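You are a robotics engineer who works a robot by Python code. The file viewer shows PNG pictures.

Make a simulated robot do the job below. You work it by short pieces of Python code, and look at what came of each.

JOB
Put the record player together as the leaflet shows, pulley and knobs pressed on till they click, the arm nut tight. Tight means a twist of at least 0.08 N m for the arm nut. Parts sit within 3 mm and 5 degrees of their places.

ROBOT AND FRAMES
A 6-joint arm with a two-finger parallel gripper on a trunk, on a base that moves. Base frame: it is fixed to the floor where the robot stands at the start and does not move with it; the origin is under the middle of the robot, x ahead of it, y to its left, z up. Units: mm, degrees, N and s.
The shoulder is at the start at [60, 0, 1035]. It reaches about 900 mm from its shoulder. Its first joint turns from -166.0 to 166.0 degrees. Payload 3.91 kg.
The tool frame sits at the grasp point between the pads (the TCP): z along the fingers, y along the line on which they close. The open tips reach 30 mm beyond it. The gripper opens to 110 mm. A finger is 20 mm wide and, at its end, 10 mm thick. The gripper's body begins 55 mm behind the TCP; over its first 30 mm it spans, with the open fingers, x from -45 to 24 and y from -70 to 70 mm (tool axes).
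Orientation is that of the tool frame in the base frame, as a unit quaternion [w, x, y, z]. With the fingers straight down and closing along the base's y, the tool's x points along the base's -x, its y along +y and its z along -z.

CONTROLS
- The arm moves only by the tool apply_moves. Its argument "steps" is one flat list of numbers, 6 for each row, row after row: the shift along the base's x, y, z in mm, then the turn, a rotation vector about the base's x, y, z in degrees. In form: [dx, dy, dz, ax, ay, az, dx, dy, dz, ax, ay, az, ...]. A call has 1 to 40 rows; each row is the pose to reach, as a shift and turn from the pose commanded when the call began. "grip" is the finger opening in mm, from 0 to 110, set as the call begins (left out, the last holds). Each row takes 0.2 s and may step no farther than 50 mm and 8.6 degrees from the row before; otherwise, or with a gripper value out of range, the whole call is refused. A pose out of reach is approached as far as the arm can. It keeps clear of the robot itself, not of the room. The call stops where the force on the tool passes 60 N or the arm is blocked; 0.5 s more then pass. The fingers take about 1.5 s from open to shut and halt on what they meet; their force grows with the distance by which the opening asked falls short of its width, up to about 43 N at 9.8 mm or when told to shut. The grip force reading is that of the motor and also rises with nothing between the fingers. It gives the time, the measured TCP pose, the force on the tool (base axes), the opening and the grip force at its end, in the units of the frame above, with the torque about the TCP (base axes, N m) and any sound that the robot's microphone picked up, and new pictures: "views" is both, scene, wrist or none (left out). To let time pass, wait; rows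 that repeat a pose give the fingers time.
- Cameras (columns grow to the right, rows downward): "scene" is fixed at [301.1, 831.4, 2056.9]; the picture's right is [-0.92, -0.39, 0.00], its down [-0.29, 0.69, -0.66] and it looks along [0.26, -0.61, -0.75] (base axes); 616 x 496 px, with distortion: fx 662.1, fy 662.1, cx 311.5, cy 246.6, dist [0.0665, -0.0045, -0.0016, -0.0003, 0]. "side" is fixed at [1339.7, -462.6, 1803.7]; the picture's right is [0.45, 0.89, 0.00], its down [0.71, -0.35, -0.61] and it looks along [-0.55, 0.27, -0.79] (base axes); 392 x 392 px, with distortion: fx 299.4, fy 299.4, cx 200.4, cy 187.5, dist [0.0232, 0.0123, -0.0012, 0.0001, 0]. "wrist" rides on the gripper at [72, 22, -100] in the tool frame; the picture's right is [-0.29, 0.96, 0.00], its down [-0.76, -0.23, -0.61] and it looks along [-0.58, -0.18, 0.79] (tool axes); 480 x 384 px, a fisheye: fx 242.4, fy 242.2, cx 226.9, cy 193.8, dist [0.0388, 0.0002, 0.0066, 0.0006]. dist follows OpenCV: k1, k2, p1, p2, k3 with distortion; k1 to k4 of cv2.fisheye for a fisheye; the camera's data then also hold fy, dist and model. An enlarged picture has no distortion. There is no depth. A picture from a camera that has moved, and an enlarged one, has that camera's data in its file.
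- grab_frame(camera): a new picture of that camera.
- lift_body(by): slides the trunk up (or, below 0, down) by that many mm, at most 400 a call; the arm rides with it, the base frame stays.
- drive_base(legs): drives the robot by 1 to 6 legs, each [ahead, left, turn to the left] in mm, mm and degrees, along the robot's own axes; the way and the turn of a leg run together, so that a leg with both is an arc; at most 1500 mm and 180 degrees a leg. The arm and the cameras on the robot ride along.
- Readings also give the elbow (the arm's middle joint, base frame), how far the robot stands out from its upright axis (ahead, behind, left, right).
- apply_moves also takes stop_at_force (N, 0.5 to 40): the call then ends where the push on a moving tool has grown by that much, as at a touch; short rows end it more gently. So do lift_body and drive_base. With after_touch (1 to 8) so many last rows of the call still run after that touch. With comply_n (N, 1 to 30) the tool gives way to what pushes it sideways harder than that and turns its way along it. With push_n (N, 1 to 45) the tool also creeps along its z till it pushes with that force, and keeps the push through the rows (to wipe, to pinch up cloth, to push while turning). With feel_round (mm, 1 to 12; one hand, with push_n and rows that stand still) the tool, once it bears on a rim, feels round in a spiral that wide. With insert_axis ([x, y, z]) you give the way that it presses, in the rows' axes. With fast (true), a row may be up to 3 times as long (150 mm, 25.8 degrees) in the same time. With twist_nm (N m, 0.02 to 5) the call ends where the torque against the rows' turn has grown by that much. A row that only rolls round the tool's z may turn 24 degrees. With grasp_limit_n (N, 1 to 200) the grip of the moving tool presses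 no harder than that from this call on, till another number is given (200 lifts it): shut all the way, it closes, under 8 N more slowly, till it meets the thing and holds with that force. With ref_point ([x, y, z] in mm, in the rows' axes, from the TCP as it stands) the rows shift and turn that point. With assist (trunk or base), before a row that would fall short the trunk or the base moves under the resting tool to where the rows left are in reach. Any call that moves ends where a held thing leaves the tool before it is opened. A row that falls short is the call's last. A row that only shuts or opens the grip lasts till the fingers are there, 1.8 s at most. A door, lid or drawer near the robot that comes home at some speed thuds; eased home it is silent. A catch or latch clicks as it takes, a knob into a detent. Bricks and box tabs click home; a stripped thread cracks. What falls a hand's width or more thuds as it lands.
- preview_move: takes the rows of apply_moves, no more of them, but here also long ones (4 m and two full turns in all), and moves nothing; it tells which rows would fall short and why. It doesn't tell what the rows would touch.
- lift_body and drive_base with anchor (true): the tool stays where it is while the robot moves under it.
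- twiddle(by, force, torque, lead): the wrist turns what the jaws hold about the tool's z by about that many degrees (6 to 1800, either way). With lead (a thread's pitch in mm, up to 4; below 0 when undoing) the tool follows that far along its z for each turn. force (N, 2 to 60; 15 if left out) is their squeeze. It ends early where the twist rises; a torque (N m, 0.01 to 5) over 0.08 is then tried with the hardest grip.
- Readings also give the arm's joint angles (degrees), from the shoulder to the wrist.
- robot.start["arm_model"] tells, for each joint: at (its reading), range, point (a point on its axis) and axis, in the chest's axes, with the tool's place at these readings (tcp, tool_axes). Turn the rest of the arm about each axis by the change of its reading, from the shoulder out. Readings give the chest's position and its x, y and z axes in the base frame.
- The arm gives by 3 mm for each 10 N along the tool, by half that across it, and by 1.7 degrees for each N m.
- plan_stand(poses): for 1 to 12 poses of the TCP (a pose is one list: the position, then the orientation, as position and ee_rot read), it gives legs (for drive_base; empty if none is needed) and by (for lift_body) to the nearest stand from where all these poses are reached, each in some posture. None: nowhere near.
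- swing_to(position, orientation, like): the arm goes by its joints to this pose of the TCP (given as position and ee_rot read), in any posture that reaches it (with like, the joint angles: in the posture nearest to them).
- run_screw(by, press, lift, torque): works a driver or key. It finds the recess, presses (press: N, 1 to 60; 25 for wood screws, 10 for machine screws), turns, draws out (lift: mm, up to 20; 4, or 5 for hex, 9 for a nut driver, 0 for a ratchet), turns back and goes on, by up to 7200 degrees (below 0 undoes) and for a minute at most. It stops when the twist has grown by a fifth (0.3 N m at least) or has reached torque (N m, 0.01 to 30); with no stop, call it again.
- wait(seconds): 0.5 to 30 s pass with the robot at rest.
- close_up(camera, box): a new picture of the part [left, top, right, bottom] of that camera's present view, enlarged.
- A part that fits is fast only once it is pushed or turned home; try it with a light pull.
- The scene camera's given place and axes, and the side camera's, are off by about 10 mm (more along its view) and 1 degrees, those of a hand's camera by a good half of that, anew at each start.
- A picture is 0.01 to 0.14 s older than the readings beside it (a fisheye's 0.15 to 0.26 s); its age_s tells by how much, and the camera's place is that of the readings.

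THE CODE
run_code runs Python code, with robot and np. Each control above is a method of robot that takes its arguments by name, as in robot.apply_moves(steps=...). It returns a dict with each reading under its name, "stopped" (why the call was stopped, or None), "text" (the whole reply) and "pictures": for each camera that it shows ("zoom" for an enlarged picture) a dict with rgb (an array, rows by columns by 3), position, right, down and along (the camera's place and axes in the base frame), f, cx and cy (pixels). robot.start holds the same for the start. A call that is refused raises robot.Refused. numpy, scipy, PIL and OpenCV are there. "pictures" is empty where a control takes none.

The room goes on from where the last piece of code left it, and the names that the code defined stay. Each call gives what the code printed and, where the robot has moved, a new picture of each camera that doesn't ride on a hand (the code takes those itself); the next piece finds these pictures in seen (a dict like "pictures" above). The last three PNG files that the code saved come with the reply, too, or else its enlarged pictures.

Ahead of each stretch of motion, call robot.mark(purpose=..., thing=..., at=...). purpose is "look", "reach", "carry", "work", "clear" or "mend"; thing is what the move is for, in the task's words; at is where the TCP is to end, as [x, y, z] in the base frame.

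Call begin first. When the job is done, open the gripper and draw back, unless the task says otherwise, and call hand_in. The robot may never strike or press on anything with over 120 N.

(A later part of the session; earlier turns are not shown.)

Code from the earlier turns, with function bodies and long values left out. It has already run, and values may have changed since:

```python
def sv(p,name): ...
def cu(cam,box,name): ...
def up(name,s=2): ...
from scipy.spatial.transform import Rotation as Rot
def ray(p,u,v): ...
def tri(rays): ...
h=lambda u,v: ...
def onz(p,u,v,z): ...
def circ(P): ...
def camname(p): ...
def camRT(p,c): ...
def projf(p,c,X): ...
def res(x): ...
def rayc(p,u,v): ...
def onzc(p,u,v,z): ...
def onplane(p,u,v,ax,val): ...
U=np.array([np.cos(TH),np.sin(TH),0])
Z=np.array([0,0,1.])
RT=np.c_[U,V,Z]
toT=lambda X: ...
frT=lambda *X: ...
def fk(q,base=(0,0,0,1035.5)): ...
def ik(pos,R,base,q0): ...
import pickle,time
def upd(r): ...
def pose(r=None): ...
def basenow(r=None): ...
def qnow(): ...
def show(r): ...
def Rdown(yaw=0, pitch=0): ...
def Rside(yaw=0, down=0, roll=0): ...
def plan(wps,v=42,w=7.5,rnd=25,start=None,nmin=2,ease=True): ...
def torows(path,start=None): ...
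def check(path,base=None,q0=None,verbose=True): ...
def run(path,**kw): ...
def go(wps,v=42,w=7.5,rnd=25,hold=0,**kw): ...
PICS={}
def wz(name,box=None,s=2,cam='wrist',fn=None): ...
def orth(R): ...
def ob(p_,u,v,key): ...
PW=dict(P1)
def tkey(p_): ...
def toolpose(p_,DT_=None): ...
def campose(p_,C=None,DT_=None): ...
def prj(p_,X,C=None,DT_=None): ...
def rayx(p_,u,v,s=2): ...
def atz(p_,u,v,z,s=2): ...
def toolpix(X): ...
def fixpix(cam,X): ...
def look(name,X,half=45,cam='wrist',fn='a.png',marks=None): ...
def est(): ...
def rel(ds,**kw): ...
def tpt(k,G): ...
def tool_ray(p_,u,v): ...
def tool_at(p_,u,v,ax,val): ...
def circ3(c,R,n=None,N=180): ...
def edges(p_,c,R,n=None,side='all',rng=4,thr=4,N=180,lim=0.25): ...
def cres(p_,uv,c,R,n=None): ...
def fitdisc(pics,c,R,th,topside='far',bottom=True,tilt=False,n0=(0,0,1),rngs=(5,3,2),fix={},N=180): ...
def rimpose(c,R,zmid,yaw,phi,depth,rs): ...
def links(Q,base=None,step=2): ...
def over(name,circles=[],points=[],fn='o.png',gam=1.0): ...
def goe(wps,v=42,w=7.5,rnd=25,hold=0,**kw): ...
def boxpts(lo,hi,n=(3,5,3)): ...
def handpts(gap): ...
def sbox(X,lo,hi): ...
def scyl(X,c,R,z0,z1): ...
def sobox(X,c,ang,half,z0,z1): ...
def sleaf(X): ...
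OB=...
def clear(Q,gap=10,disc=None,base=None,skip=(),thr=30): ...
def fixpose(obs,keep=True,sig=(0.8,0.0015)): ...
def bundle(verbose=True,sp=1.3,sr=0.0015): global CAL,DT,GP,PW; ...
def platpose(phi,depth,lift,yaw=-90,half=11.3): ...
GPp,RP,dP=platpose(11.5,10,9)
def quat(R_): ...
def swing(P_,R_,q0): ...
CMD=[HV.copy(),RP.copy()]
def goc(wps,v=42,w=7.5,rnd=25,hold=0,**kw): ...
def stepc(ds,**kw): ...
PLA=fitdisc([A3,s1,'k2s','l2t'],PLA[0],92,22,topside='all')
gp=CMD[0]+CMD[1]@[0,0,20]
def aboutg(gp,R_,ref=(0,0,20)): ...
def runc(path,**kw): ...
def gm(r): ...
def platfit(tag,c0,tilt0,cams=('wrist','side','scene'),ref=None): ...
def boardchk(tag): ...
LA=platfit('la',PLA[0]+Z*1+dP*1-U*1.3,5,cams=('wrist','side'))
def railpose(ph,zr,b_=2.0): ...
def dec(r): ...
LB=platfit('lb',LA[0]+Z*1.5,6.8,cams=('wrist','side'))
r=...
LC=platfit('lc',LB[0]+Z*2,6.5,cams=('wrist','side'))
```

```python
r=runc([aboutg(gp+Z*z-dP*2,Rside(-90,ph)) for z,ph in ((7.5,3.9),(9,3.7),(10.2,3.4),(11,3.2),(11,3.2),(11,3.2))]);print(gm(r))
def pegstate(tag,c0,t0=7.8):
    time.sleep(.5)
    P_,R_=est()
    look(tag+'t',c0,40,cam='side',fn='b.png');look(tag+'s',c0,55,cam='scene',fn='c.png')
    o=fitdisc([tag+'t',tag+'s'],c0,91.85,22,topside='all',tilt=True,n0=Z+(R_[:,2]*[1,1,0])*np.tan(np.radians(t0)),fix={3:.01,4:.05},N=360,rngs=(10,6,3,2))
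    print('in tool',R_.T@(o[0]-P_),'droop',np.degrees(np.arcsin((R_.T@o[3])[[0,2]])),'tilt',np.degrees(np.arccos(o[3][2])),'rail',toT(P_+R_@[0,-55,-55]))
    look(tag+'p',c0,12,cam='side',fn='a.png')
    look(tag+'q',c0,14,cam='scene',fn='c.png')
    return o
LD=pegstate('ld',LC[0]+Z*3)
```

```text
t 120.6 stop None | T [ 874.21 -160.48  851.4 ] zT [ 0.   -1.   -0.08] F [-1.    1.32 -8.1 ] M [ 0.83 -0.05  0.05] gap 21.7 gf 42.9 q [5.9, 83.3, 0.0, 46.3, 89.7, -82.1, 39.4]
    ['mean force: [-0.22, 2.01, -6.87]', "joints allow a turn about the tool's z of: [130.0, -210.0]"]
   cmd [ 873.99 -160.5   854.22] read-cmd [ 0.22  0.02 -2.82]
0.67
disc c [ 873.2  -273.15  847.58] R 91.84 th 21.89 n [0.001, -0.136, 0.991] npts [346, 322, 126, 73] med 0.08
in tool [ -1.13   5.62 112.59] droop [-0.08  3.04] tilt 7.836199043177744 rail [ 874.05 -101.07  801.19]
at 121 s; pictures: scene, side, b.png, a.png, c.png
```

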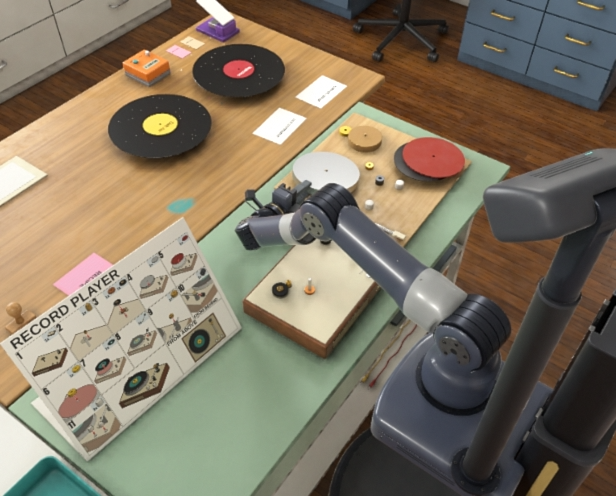

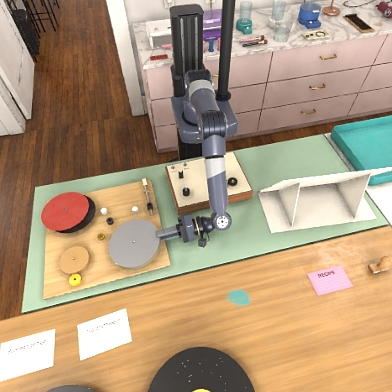

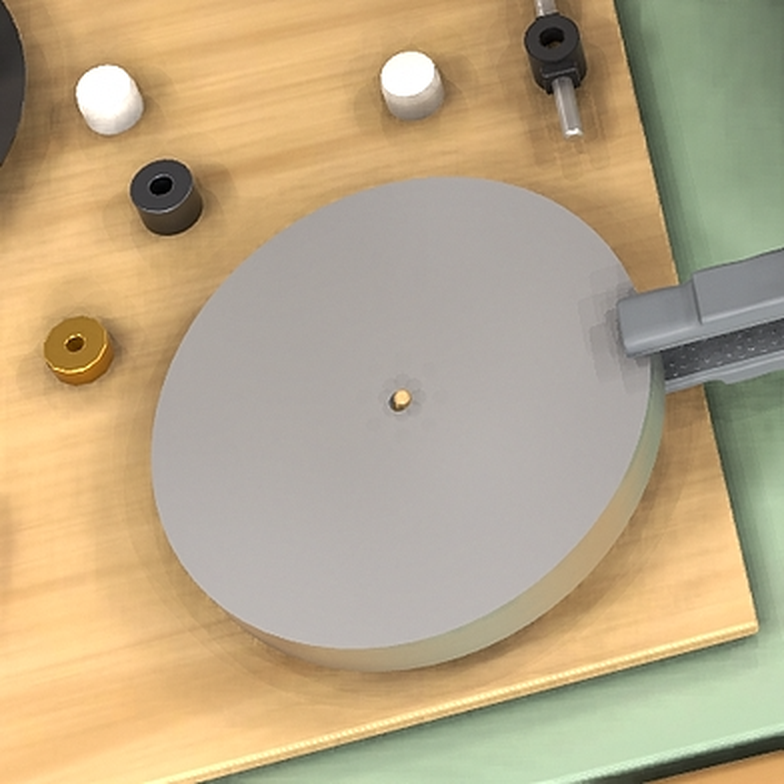

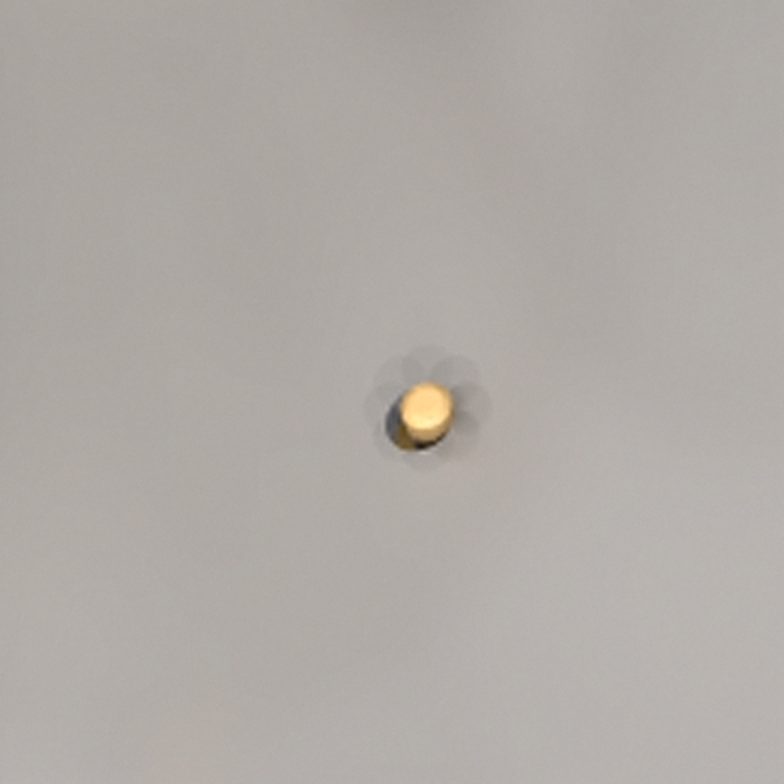

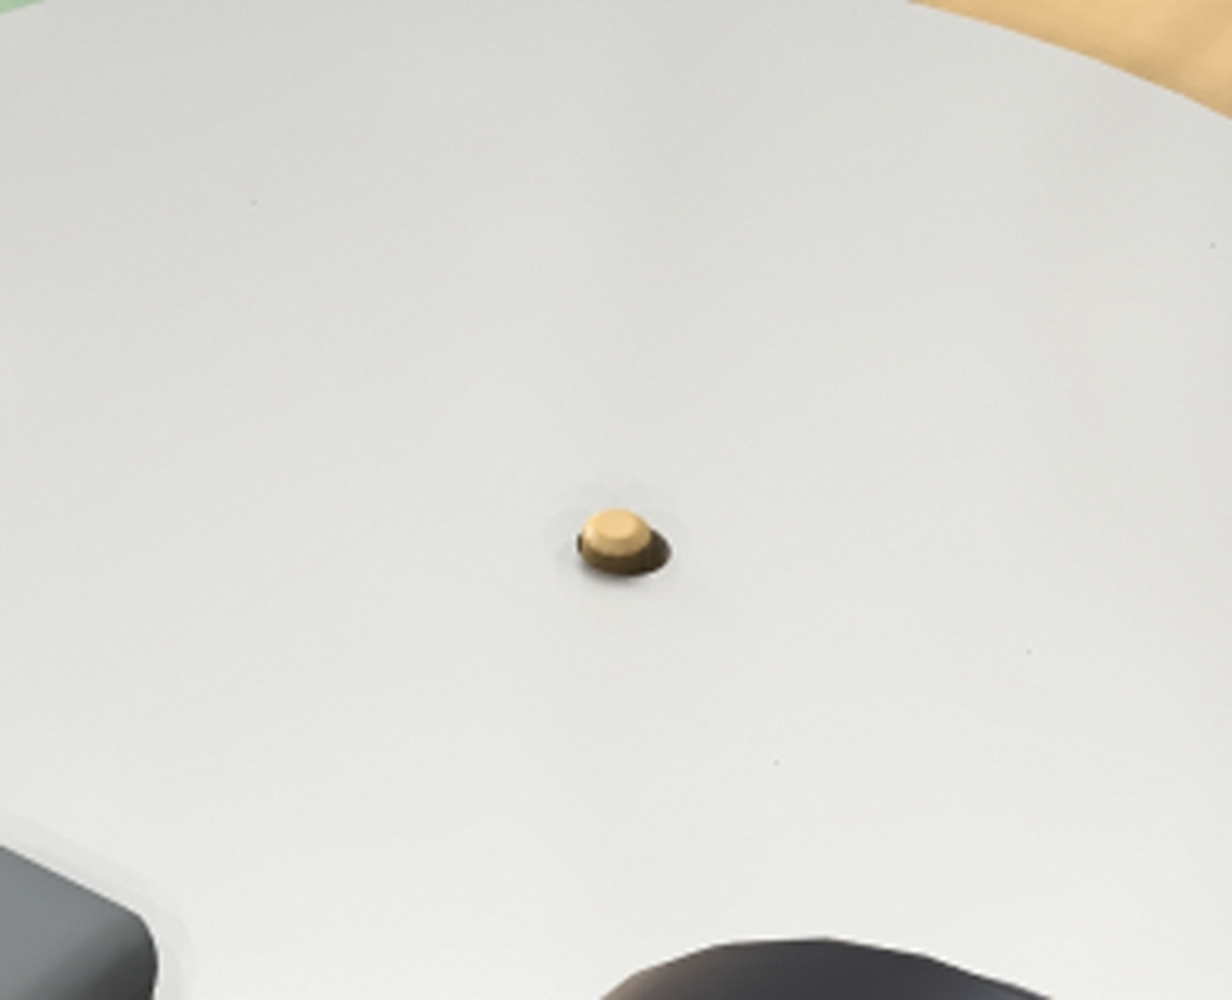

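```python
r=runc([aboutg(gp+Z*z-dP*2,Rside(-90,ph)) for z,ph in ((12.5,3.2),(14,3.2),(14,3.2),(14,3.2),(14,3.2),(14,3.2),(14,3.2))]);print(gm(r))
LE=pegstate('le',LD[0]+Z*2)
def pegtop(tag):
    o=[]
    for n in (tag+'p',tag+'q'):
        a=np.asarray(PICS[n]['rgb']).astype(float);m=(a[...,0]-a[...,2]>45)&(a[...,0]>175)
        m[:100]=0;m[-100:]=0;m[:,:100]=0;m[:,-150:]=0
        ys,xs=np.nonzero(m);o.append(rayx(n,xs.mean(),ys.mean(),s=1))
    return tri(o)
for tg,L in (('ld',LD),('le',LE)):
    x,e=pegtop(tg);print(tg,toT(x),np.round(e,1),'above platter',(x-L[0])[2])
```

```text
t 122.1 stop None | T [ 874.76 -160.67  852.6 ] zT [-0.   -1.   -0.08] F [-1.02 -0.02 -9.4 ] M [0.68 0.01 0.  ] gap 21.7 gf 42.4 q [5.9, 83.2, 0.0, 46.2, 89.4, -82.3, 39.2]
    ['mean force: [0.33, 0.63, -9.32]', "joints allow a turn about the tool's z of: [130.0, -210.0]"]
   cmd [ 873.99 -160.5   857.22] read-cmd [ 0.77 -0.16 -4.62]
0.5
disc c [ 873.78 -274.04  849.95] R 91.85 th 21.84 n [0.001, -0.143, 0.99] npts [345, 319, 124, 64] med 0.09
in tool [ -0.94   6.19 113.23] droop [-0.09  3.76] tilt 8.222838290524365 rail [ 874.64 -101.55  802.05]
ld [ 873.58 -271.96  849.95] [0.1 0.1] above platter 2.3665419290324508
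le [ 874.15 -272.91  852.14] [0.1 0.1] above platter 2.191043780262248
at 122 s; pictures: scene, side, b.png, a.png, c.png
```

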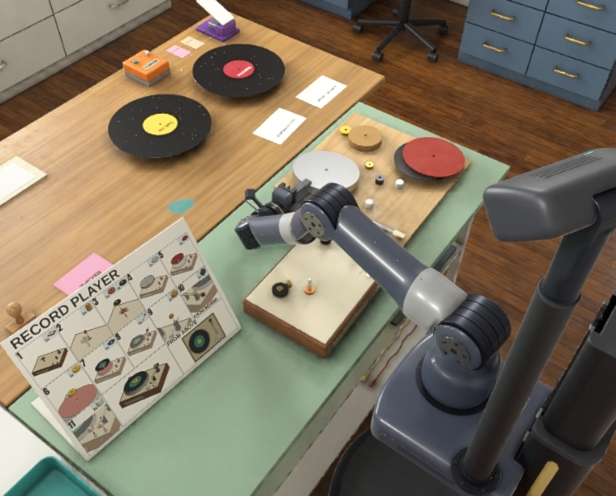

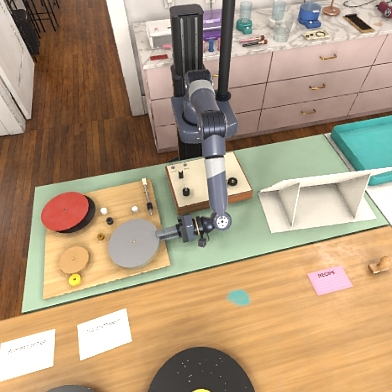

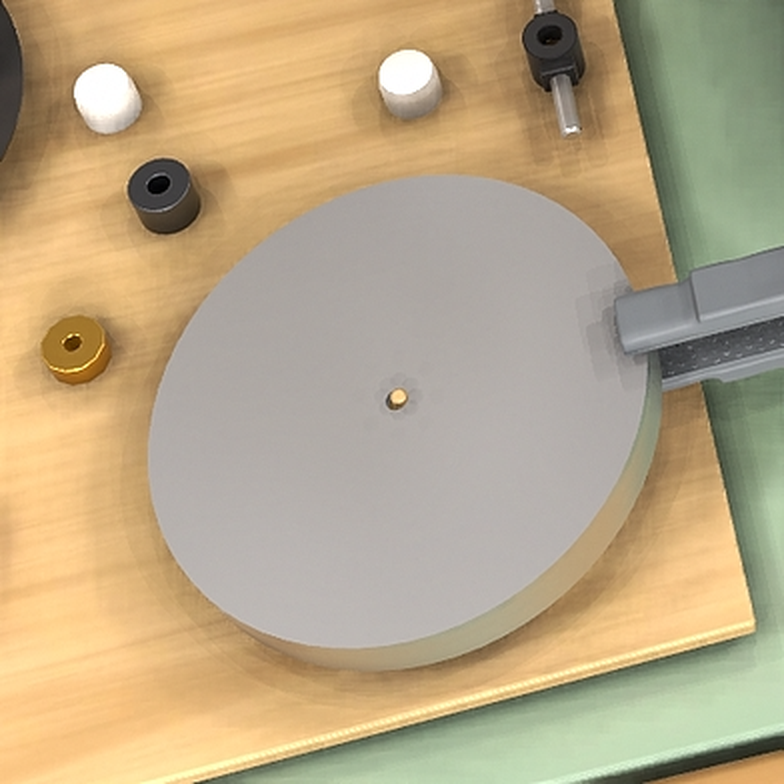

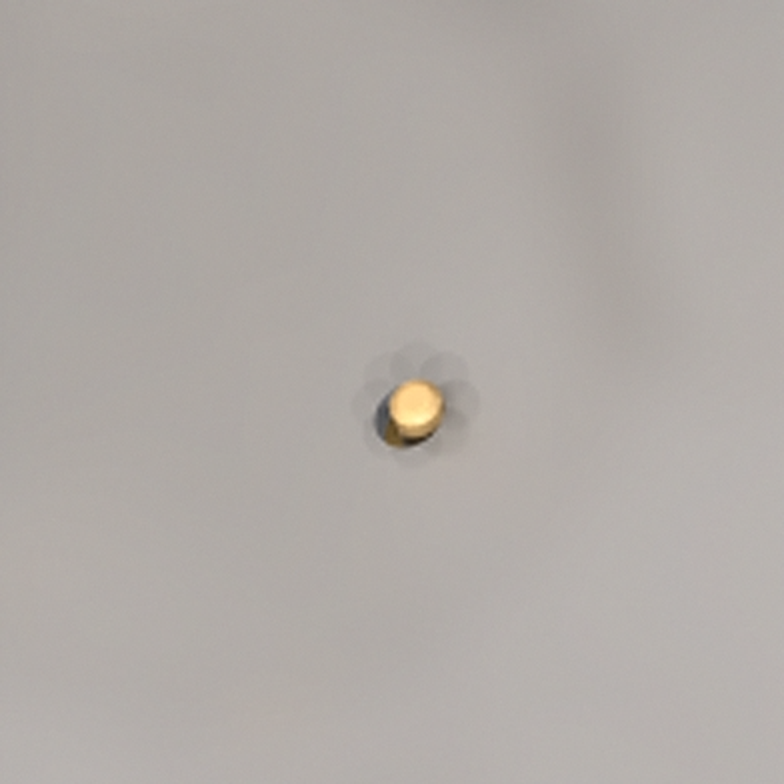

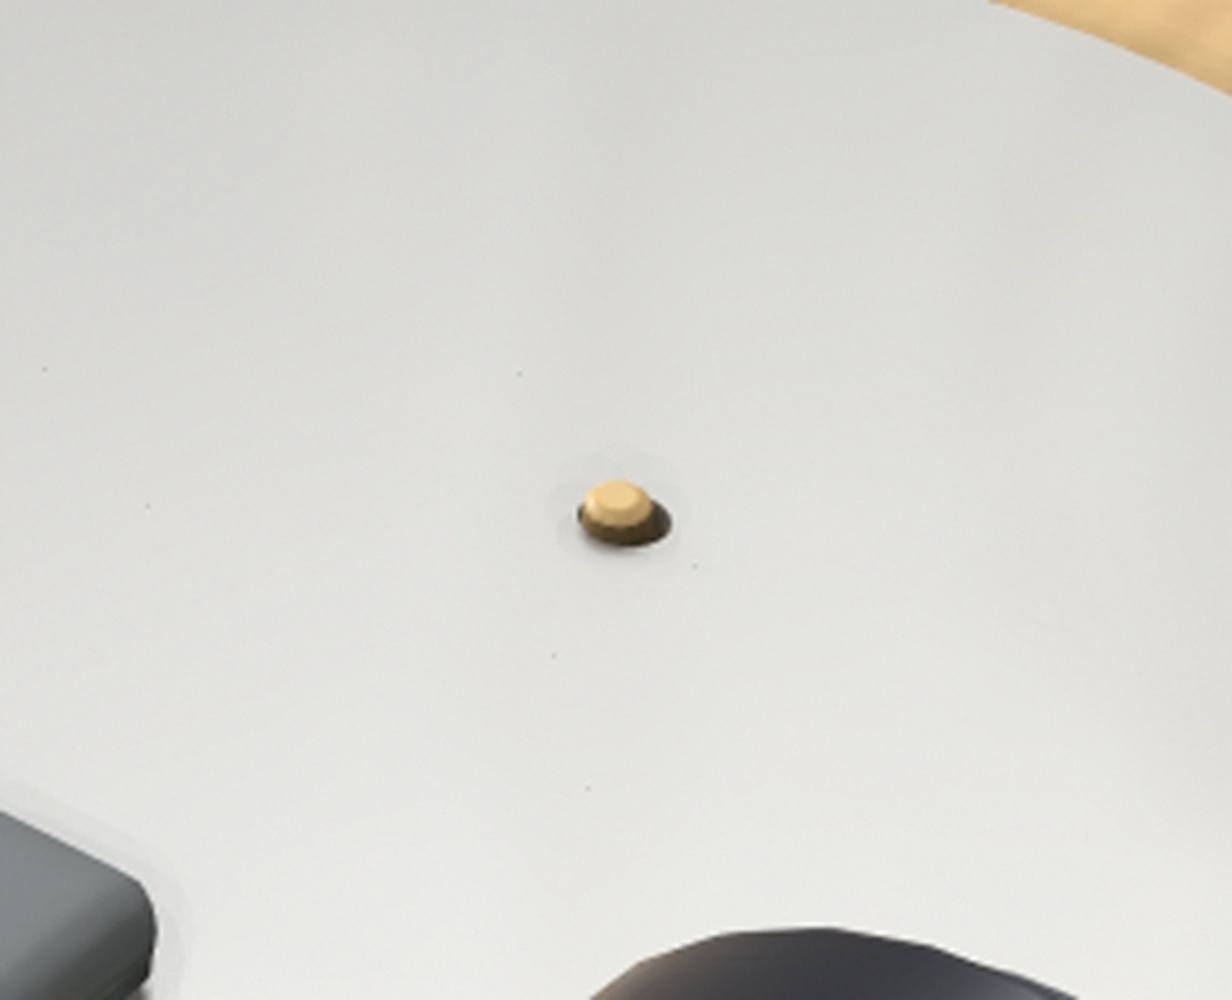

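```python
PEG=frT(874.0,-272.0,0)
B0=(CMD[0].copy(),CMD[1].copy())
def orbit(a,dz=0,dph=0,k=1/3.,base=None):
    P_,R_=base or B0;g_=P_+R_@[0,0,22];Rz=Rot.from_euler('z',a,degrees=True).as_matrix()
    ro=a*k;dp=dph-(7.3-np.sqrt(7.3**2-ro**2))*0.7
    Rn=Rz@R_@Rot.from_euler('xz',[dp,ro],degrees=True).as_matrix()
    g2=PEG+Rz@(g_-PEG)+Z*dz
    return g2-Rn@[0,0,22],Rn
t_=orbit(8);print(RT.T@t_[1][:,0],RT.T@t_[1][:,2],RT.T@B0[1][:,2])
seq=[-3,-7,-9.5,-7,-1,5,8,5,-1,-7,-9.5,-7,-1,5,8,6,2.5,0,0,0]
path=[orbit(a,dz=0.6*abs(a)/9) for a in seq];Q,e=check(path);clear(Q,22,skip=('platter',),thr=20)
```

```text
[0.99 0.14 0.05] [ 0.14 -0.99 -0.05] [ 0.   -1.   -0.06]
rows 20 ik err 0.0 qmin [  6.  79.  25.  81. -92.  24.] qmax [  7.  93.  59.  94. -78.  51.] end [  6.  83.  46.  88. -83.  40.] maxstep 13.0
clearances {('rail', 'table'): (3.1, 10), ('body', 'table'): (4.2, 2), ('wrist', 'table'): (16.8, 10), ('fore', 'table'): (14.3, 10), ('fore', 'plinth'): (-0.8, 6), ('wrist', 'plinth'): (8.5, 6)}
at 122 s; pictures: none, as the robot has not moved
```

```python
def orb(a): return orbit(a,dz=0.6*abs(a+2)/8,k=1/3.)
seq=[-3,-7,-9.5,-7,-2,3,5.5,3,-2,-7,-9.5,-7,-2,3,5.5,4,1.5,0,0,0,0]
r=runc([orb(a) for a in seq]);print(gm(r))
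LF=pegstate('lf',LE[0])
x,e=pegtop('lf');print(toT(x),np.round(e,1),'above platter',(x-LF[0])[2])
```

```text
t 126.4 stop None | T [ 873.71 -161.    856.6 ] zT [-0.   -1.   -0.06] F [-0.09  1.82 -8.7 ] M [ 0.2  -0.02  0.  ] gap 21.7 gf 43.0 q [6.0, 83.4, 0.0, 46.3, 88.2, -83.1, 39.7]
    ['mean force: [0.23, 1.52, -8.38]', "joints allow a turn about the tool's z of: [130.0, -210.0]"]
   cmd [ 873.99 -160.5   857.37] read-cmd [-0.28 -0.49 -0.77]
0.02
disc c [ 874.03 -274.57  852.13] R 91.84 th 21.85 n [-0.0, -0.152, 0.988] npts [344, 322, 127, 76] med 0.09
in tool [  0.37   1.83 113.65] droop [-0.02  5.54] tilt 8.71541923195905 rail [ 873.72 -103.03  804.73]
[ 874.41 -273.3   853.69] [0.1 0.1] above platter 1.5551030316860306
at 126 s; pictures: scene, side, b.png, a.png, c.png
```

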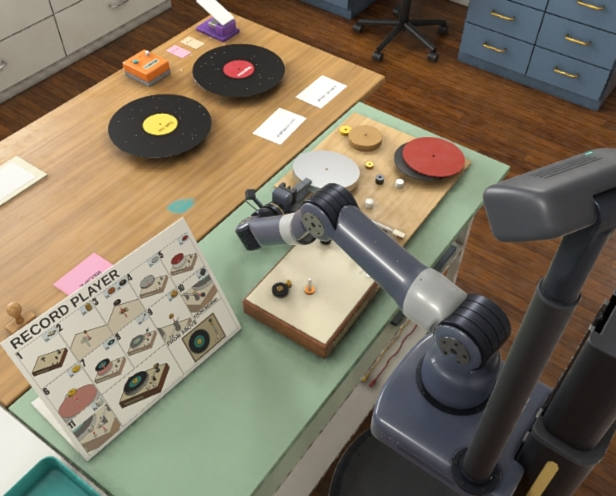

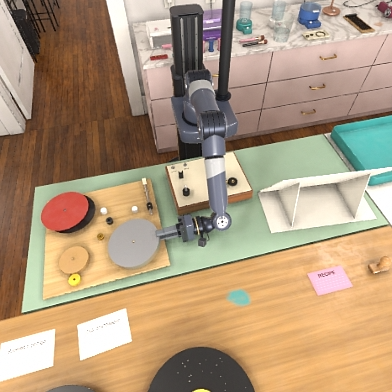

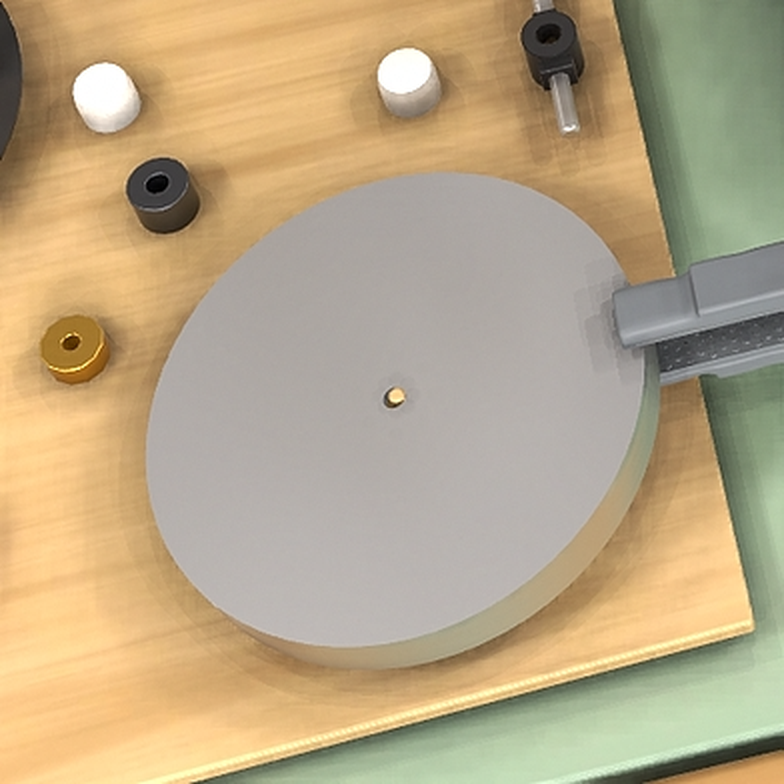

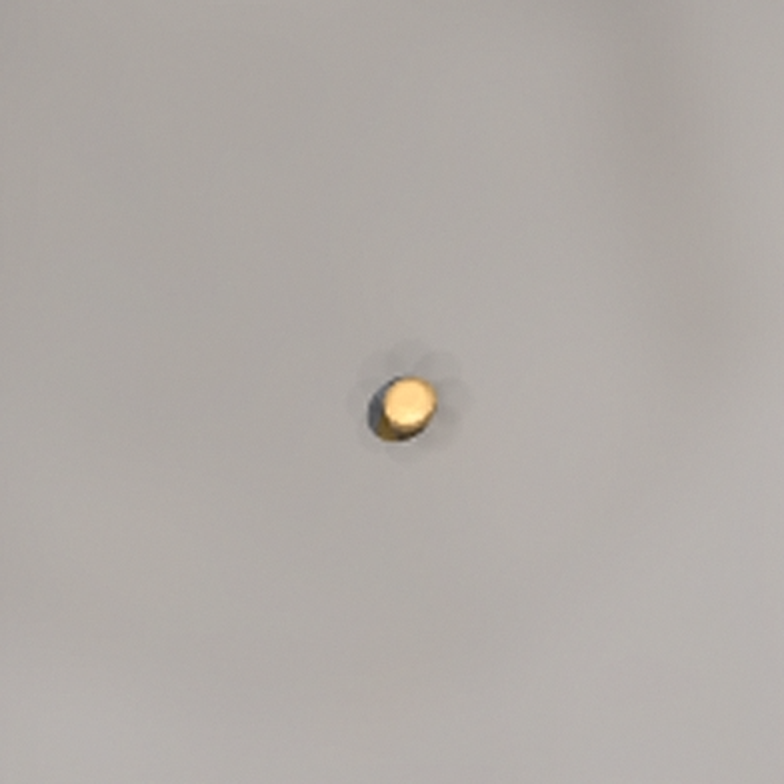

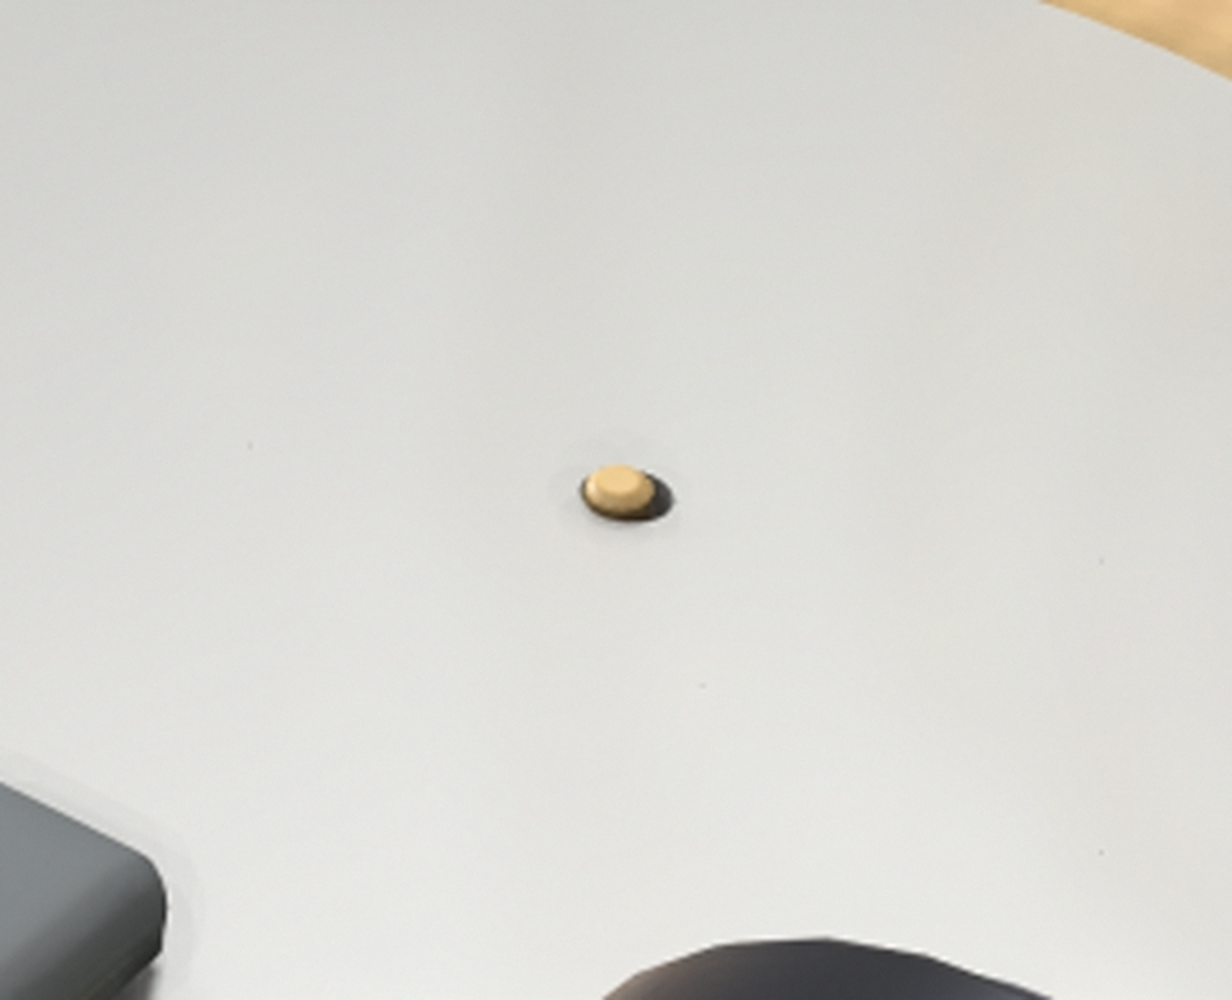

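```python
r=runc([aboutg(gp+Z*z-dP*2,Rside(-90,ph)) for z,ph in ((12.5,3.8),(10,5),(7.5,6.5),(5.5,7.8),(4.8,8.3))])
r=runc([aboutg(gp+Z*z-dP*b_,Rside(-90,ph)) for z,ph,b_ in ((4.8,8.4,2),(4,9.2,2),(2.6,10.3,2),(1.2,11.2,2),(0.7,11.5,2.5),(1.2,11.5,6),(2.5,11.5,12),(5,11.5,20),(14,11.5,30),(40,11.5,38),(65,11.5,39),(77,11.5,39))],grip=42)
time.sleep(.6)
look('n0s',frT(820,-370,820),60,cam='scene',fn='a.png');over('n0s',points=[PW[k] for k in ('plapeg','nut','cw','knobA','matpeg','adapter')],fn='a.png')
look('n0t',frT(820,-330,820),45,cam='side',fn='b.png');over('n0t',points=[PW[k] for k in ('plapeg','nut','cw','knobA','knobB','armhub','boardc1')],fn='b.png')
```

```text
t 127.6 stop None | T [ 873.38 -159.02  849.6 ] zT [ 0.   -0.99 -0.13] F [ 0.86  0.29 -4.2 ] M [-0.32  0.01  0.09] gap 22.1 gf 43.4 q [6.1, 82.1, 0.0, 47.2, 91.7, -80.1, 38.9]
    ["joints allow a turn about the tool's z of: [130.0, -210.0]"]
   cmd [ 873.99 -160.68  849.79] read-cmd [-0.61  1.66 -0.19]
t 131.3 stop None | T [ 872.77 -123.43  922.6 ] zT [-0.   -0.98 -0.19] F [-0.12  0.08 -0.1 ] M [ 0.02 -0.03  0.  ] gap 41.8 gf 0.1 q [2.8, 71.3, 0.0, 53.5, 97.4, -81.0, 33.9]
    ["joints allow a turn about the tool's z of: [130.0, -200.0]"]
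   cmd [ 873.99 -123.87  923.09] read-cmd [-1.22  0.44 -0.49]
at 131 s; pictures: scene, side, a.png, b.png
```

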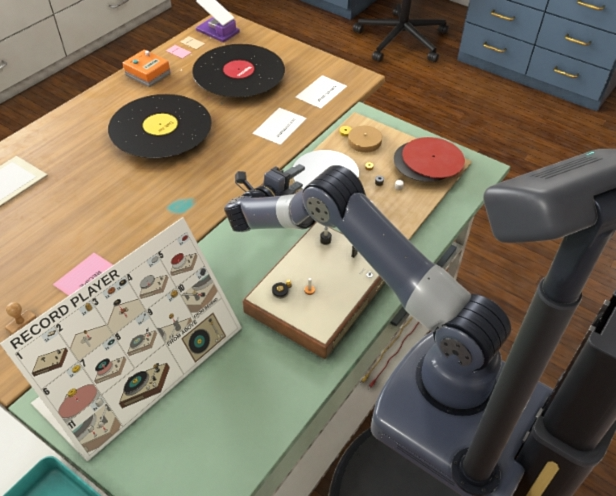

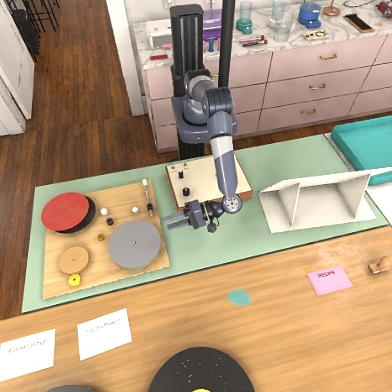

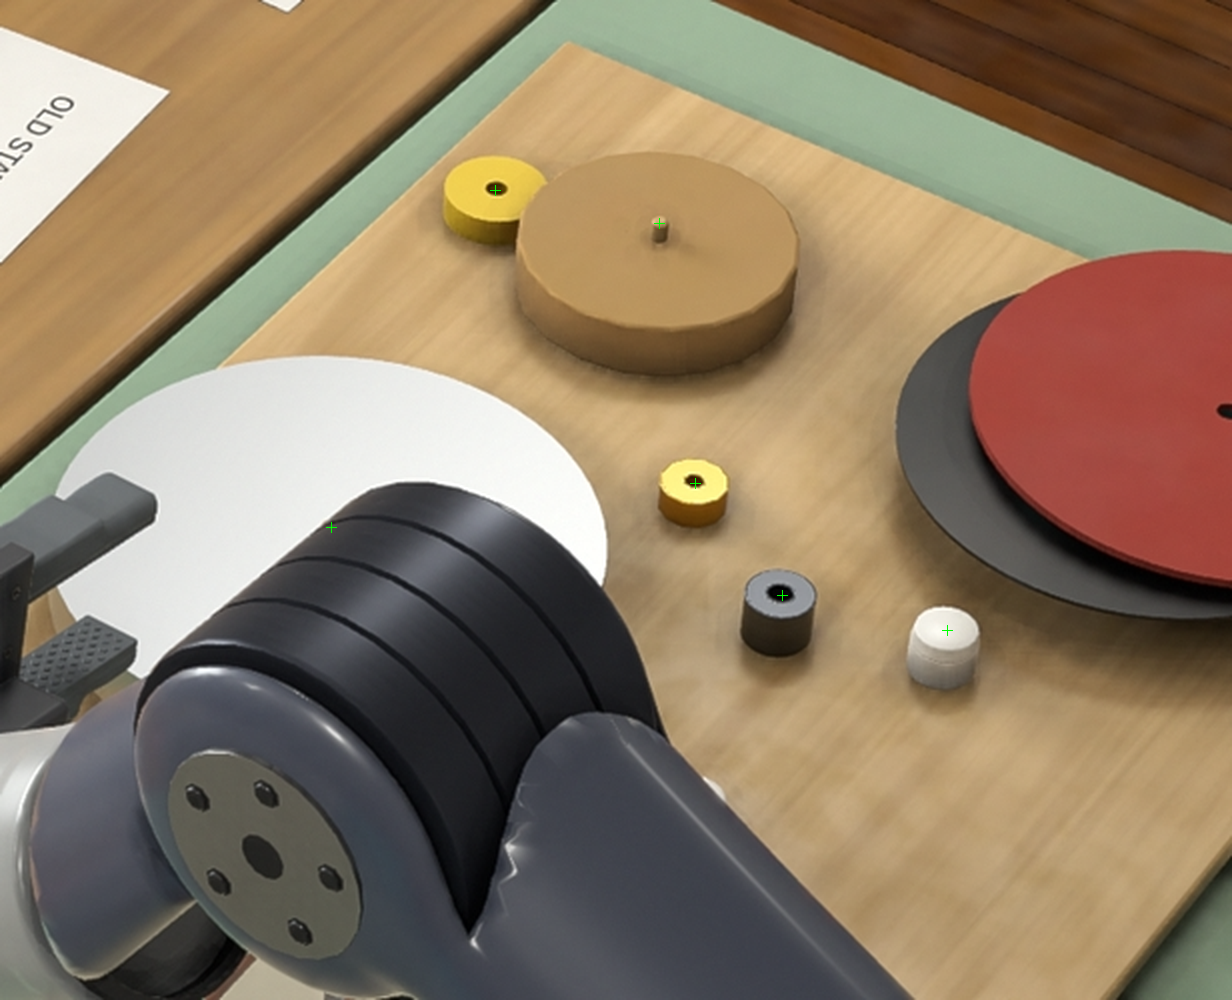

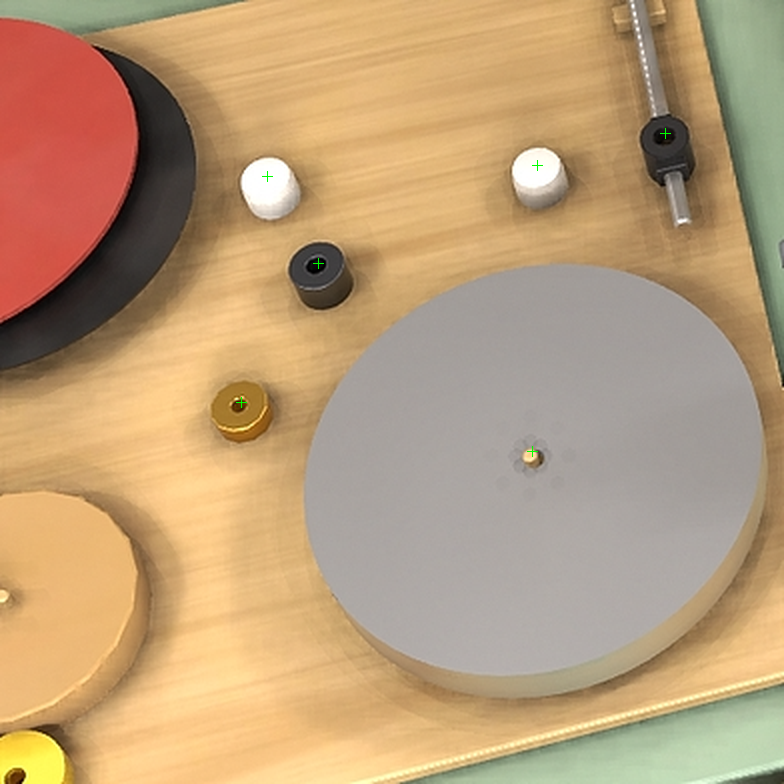

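```python
import inspect, time
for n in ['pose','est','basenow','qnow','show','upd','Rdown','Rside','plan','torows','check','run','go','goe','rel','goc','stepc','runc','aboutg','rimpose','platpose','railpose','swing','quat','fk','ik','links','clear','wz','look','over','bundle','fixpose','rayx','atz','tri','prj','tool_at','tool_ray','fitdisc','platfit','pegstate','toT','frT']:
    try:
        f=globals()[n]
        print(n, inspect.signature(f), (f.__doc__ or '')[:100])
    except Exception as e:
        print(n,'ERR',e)
print(OB)
print(CMD)
print(list(PICS.keys()))
print(list(PW.keys()))
s=robot.grab_frame(camera='scene'); t=robot.grab_frame(camera='side')
from PIL import Image
Image.fromarray(s['pictures']['scene']['rgb']).resize((1232,992),Image.LANCZOS).save('a.png')
Image.fromarray(t['pictures']['side']['rgb']).resize((1176,1176),Image.LANCZOS).save('b.png')
print(s['text'])
```

```text
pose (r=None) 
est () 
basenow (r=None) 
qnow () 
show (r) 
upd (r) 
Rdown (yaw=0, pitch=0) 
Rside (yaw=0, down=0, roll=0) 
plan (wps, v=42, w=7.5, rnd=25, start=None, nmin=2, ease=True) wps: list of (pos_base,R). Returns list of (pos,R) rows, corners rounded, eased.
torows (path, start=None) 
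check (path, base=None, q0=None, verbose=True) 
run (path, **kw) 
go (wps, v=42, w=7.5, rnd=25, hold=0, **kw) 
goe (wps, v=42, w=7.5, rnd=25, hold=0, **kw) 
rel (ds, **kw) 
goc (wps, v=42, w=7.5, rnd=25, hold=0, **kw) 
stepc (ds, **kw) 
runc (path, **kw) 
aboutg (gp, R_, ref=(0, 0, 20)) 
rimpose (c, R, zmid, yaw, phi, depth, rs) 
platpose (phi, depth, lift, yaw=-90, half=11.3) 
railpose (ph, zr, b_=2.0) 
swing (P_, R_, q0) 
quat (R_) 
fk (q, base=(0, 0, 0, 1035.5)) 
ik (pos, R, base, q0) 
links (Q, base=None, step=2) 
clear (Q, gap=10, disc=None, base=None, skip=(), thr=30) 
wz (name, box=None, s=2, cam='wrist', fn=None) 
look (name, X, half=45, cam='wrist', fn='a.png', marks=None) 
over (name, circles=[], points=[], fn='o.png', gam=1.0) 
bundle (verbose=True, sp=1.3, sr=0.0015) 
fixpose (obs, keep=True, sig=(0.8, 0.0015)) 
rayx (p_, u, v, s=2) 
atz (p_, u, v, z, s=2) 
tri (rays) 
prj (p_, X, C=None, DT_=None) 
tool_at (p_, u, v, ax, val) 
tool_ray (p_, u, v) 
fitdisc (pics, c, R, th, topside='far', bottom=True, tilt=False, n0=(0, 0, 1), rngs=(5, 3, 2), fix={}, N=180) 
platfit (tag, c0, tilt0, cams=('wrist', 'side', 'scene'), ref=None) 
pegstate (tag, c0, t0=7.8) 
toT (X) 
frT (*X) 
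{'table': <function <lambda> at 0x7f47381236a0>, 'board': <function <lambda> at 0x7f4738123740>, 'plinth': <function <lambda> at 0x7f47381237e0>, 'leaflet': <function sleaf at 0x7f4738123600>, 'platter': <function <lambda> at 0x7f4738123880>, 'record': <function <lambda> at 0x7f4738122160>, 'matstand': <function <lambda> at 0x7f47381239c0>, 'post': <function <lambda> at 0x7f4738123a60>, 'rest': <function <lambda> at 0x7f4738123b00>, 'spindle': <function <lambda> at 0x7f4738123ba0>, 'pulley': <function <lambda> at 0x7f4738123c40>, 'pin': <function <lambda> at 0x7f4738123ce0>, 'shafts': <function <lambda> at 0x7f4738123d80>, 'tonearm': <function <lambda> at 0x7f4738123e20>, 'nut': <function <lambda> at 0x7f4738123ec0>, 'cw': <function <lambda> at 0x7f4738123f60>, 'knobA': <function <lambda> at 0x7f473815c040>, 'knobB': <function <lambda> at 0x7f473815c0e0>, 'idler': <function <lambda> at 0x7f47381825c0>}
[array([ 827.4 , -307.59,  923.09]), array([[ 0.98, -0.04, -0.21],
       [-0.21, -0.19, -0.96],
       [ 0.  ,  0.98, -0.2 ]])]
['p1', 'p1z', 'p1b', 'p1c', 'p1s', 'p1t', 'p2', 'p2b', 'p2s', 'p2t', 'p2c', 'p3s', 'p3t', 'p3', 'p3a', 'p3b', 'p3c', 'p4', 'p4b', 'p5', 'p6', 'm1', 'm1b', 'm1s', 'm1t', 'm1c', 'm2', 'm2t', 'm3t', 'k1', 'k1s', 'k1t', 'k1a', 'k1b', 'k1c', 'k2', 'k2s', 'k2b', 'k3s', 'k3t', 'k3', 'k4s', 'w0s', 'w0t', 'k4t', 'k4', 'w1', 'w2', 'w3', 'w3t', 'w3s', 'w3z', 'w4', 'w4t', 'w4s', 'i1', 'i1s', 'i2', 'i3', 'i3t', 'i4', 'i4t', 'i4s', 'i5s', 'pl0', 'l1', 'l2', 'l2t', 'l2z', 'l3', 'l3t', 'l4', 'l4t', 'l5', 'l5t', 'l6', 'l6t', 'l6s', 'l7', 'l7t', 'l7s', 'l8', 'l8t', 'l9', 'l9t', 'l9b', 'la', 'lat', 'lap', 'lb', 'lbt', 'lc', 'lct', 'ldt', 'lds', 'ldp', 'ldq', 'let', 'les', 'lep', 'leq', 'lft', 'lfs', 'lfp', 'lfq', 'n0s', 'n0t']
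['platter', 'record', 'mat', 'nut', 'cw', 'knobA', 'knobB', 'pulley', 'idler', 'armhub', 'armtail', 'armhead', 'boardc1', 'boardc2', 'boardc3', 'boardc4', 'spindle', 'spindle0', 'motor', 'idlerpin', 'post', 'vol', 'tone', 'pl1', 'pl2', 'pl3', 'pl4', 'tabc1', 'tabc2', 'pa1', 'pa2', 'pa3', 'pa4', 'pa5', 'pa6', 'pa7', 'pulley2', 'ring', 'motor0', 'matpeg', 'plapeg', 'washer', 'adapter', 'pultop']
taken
at 131 s; pictures: a.png, b.png
```

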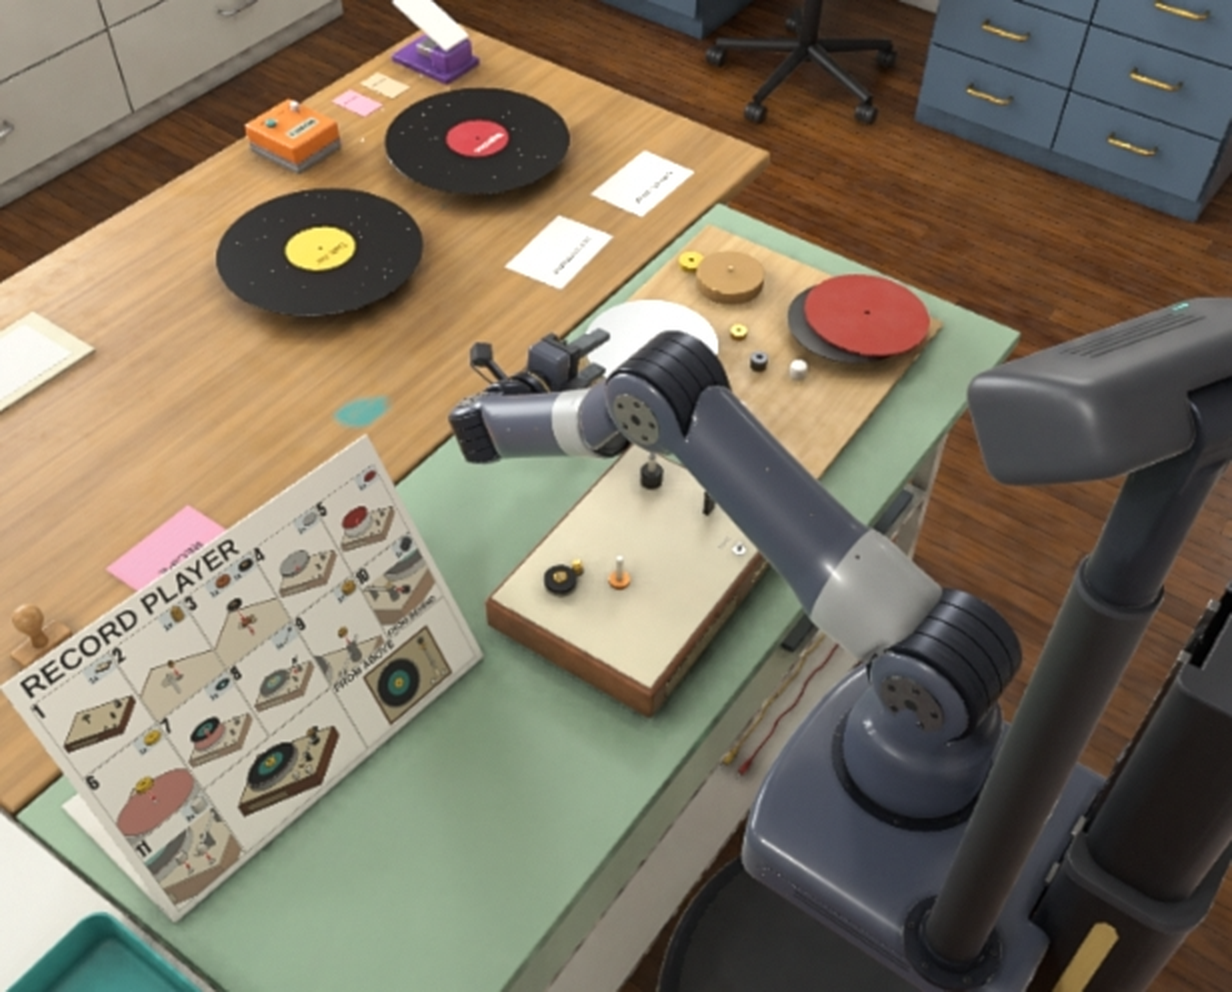

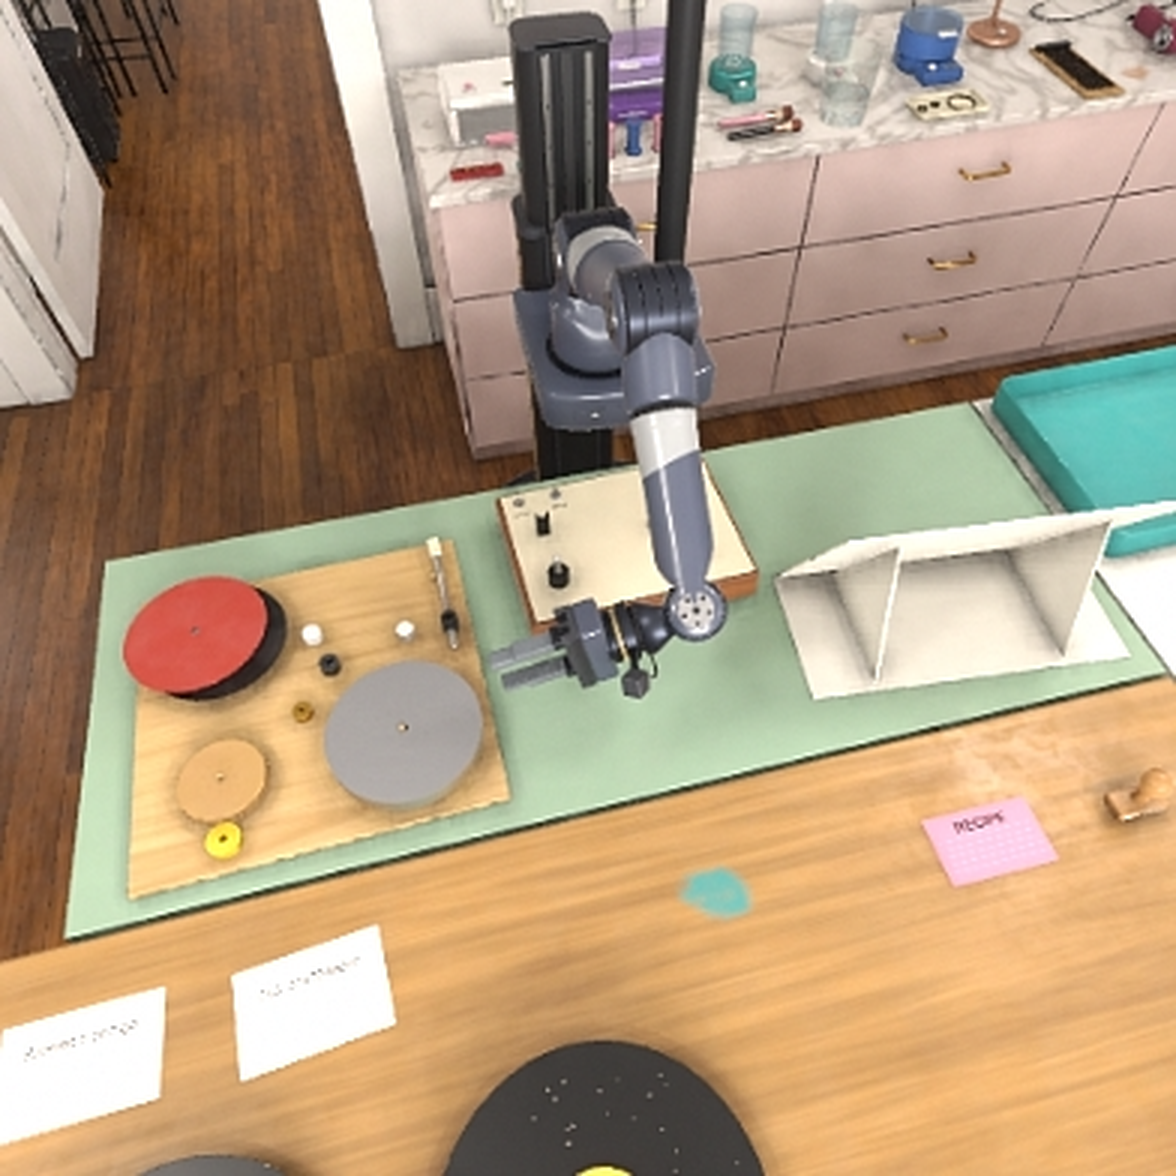

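```python
am=robot.start['arm_model']
print(am)
print(basenow(),qnow())
```

```text
{'at': [52.71, 10.08, 0.0, 91.01, 0.0, 78.9, -52.71], 'range': [[-164.0, 164.0], [-84.0, 118.0], [0.0, 0.0], [2.0, 152.0], [-164.0, 164.0], [-115.0, 115.0], [-172.0, 172.0]], 'point': [[59.9, 0.1, -165.5], [59.9, 0.1, 0.2], [71.5, -15.1, 107.7], [80.6, -27.1, 363.8], [141.0, -106.5, 313.7], [276.8, -284.8, 269.8], [276.8, -284.9, 199.8]], 'axis': [[0.0001, -0.0001, -1.0], [0.7956, 0.6058, 0.0], [0.0, 0.0, 0.0], [0.7956, 0.6058, 0.0], [0.5945, -0.7807, -0.1923], [0.7956, 0.6058, 0.0], [0.0001, -0.0002, -1.0]], 'slides': [False, False, False, False, False, False, False], 'tcp': [276.9, -284.9, 64.8], 'tool_axes': [[-1.0, -0.0001, -0.0001], [-0.0001, 1.0, -0.0002], [0.0001, -0.0002, -1.0]]}
(238.4, 61.8, -12.8, 1035.9) [  2.8  71.3  53.5  97.4 -81.   33.9]
at 131 s; pictures: none, as the robot has not moved
```

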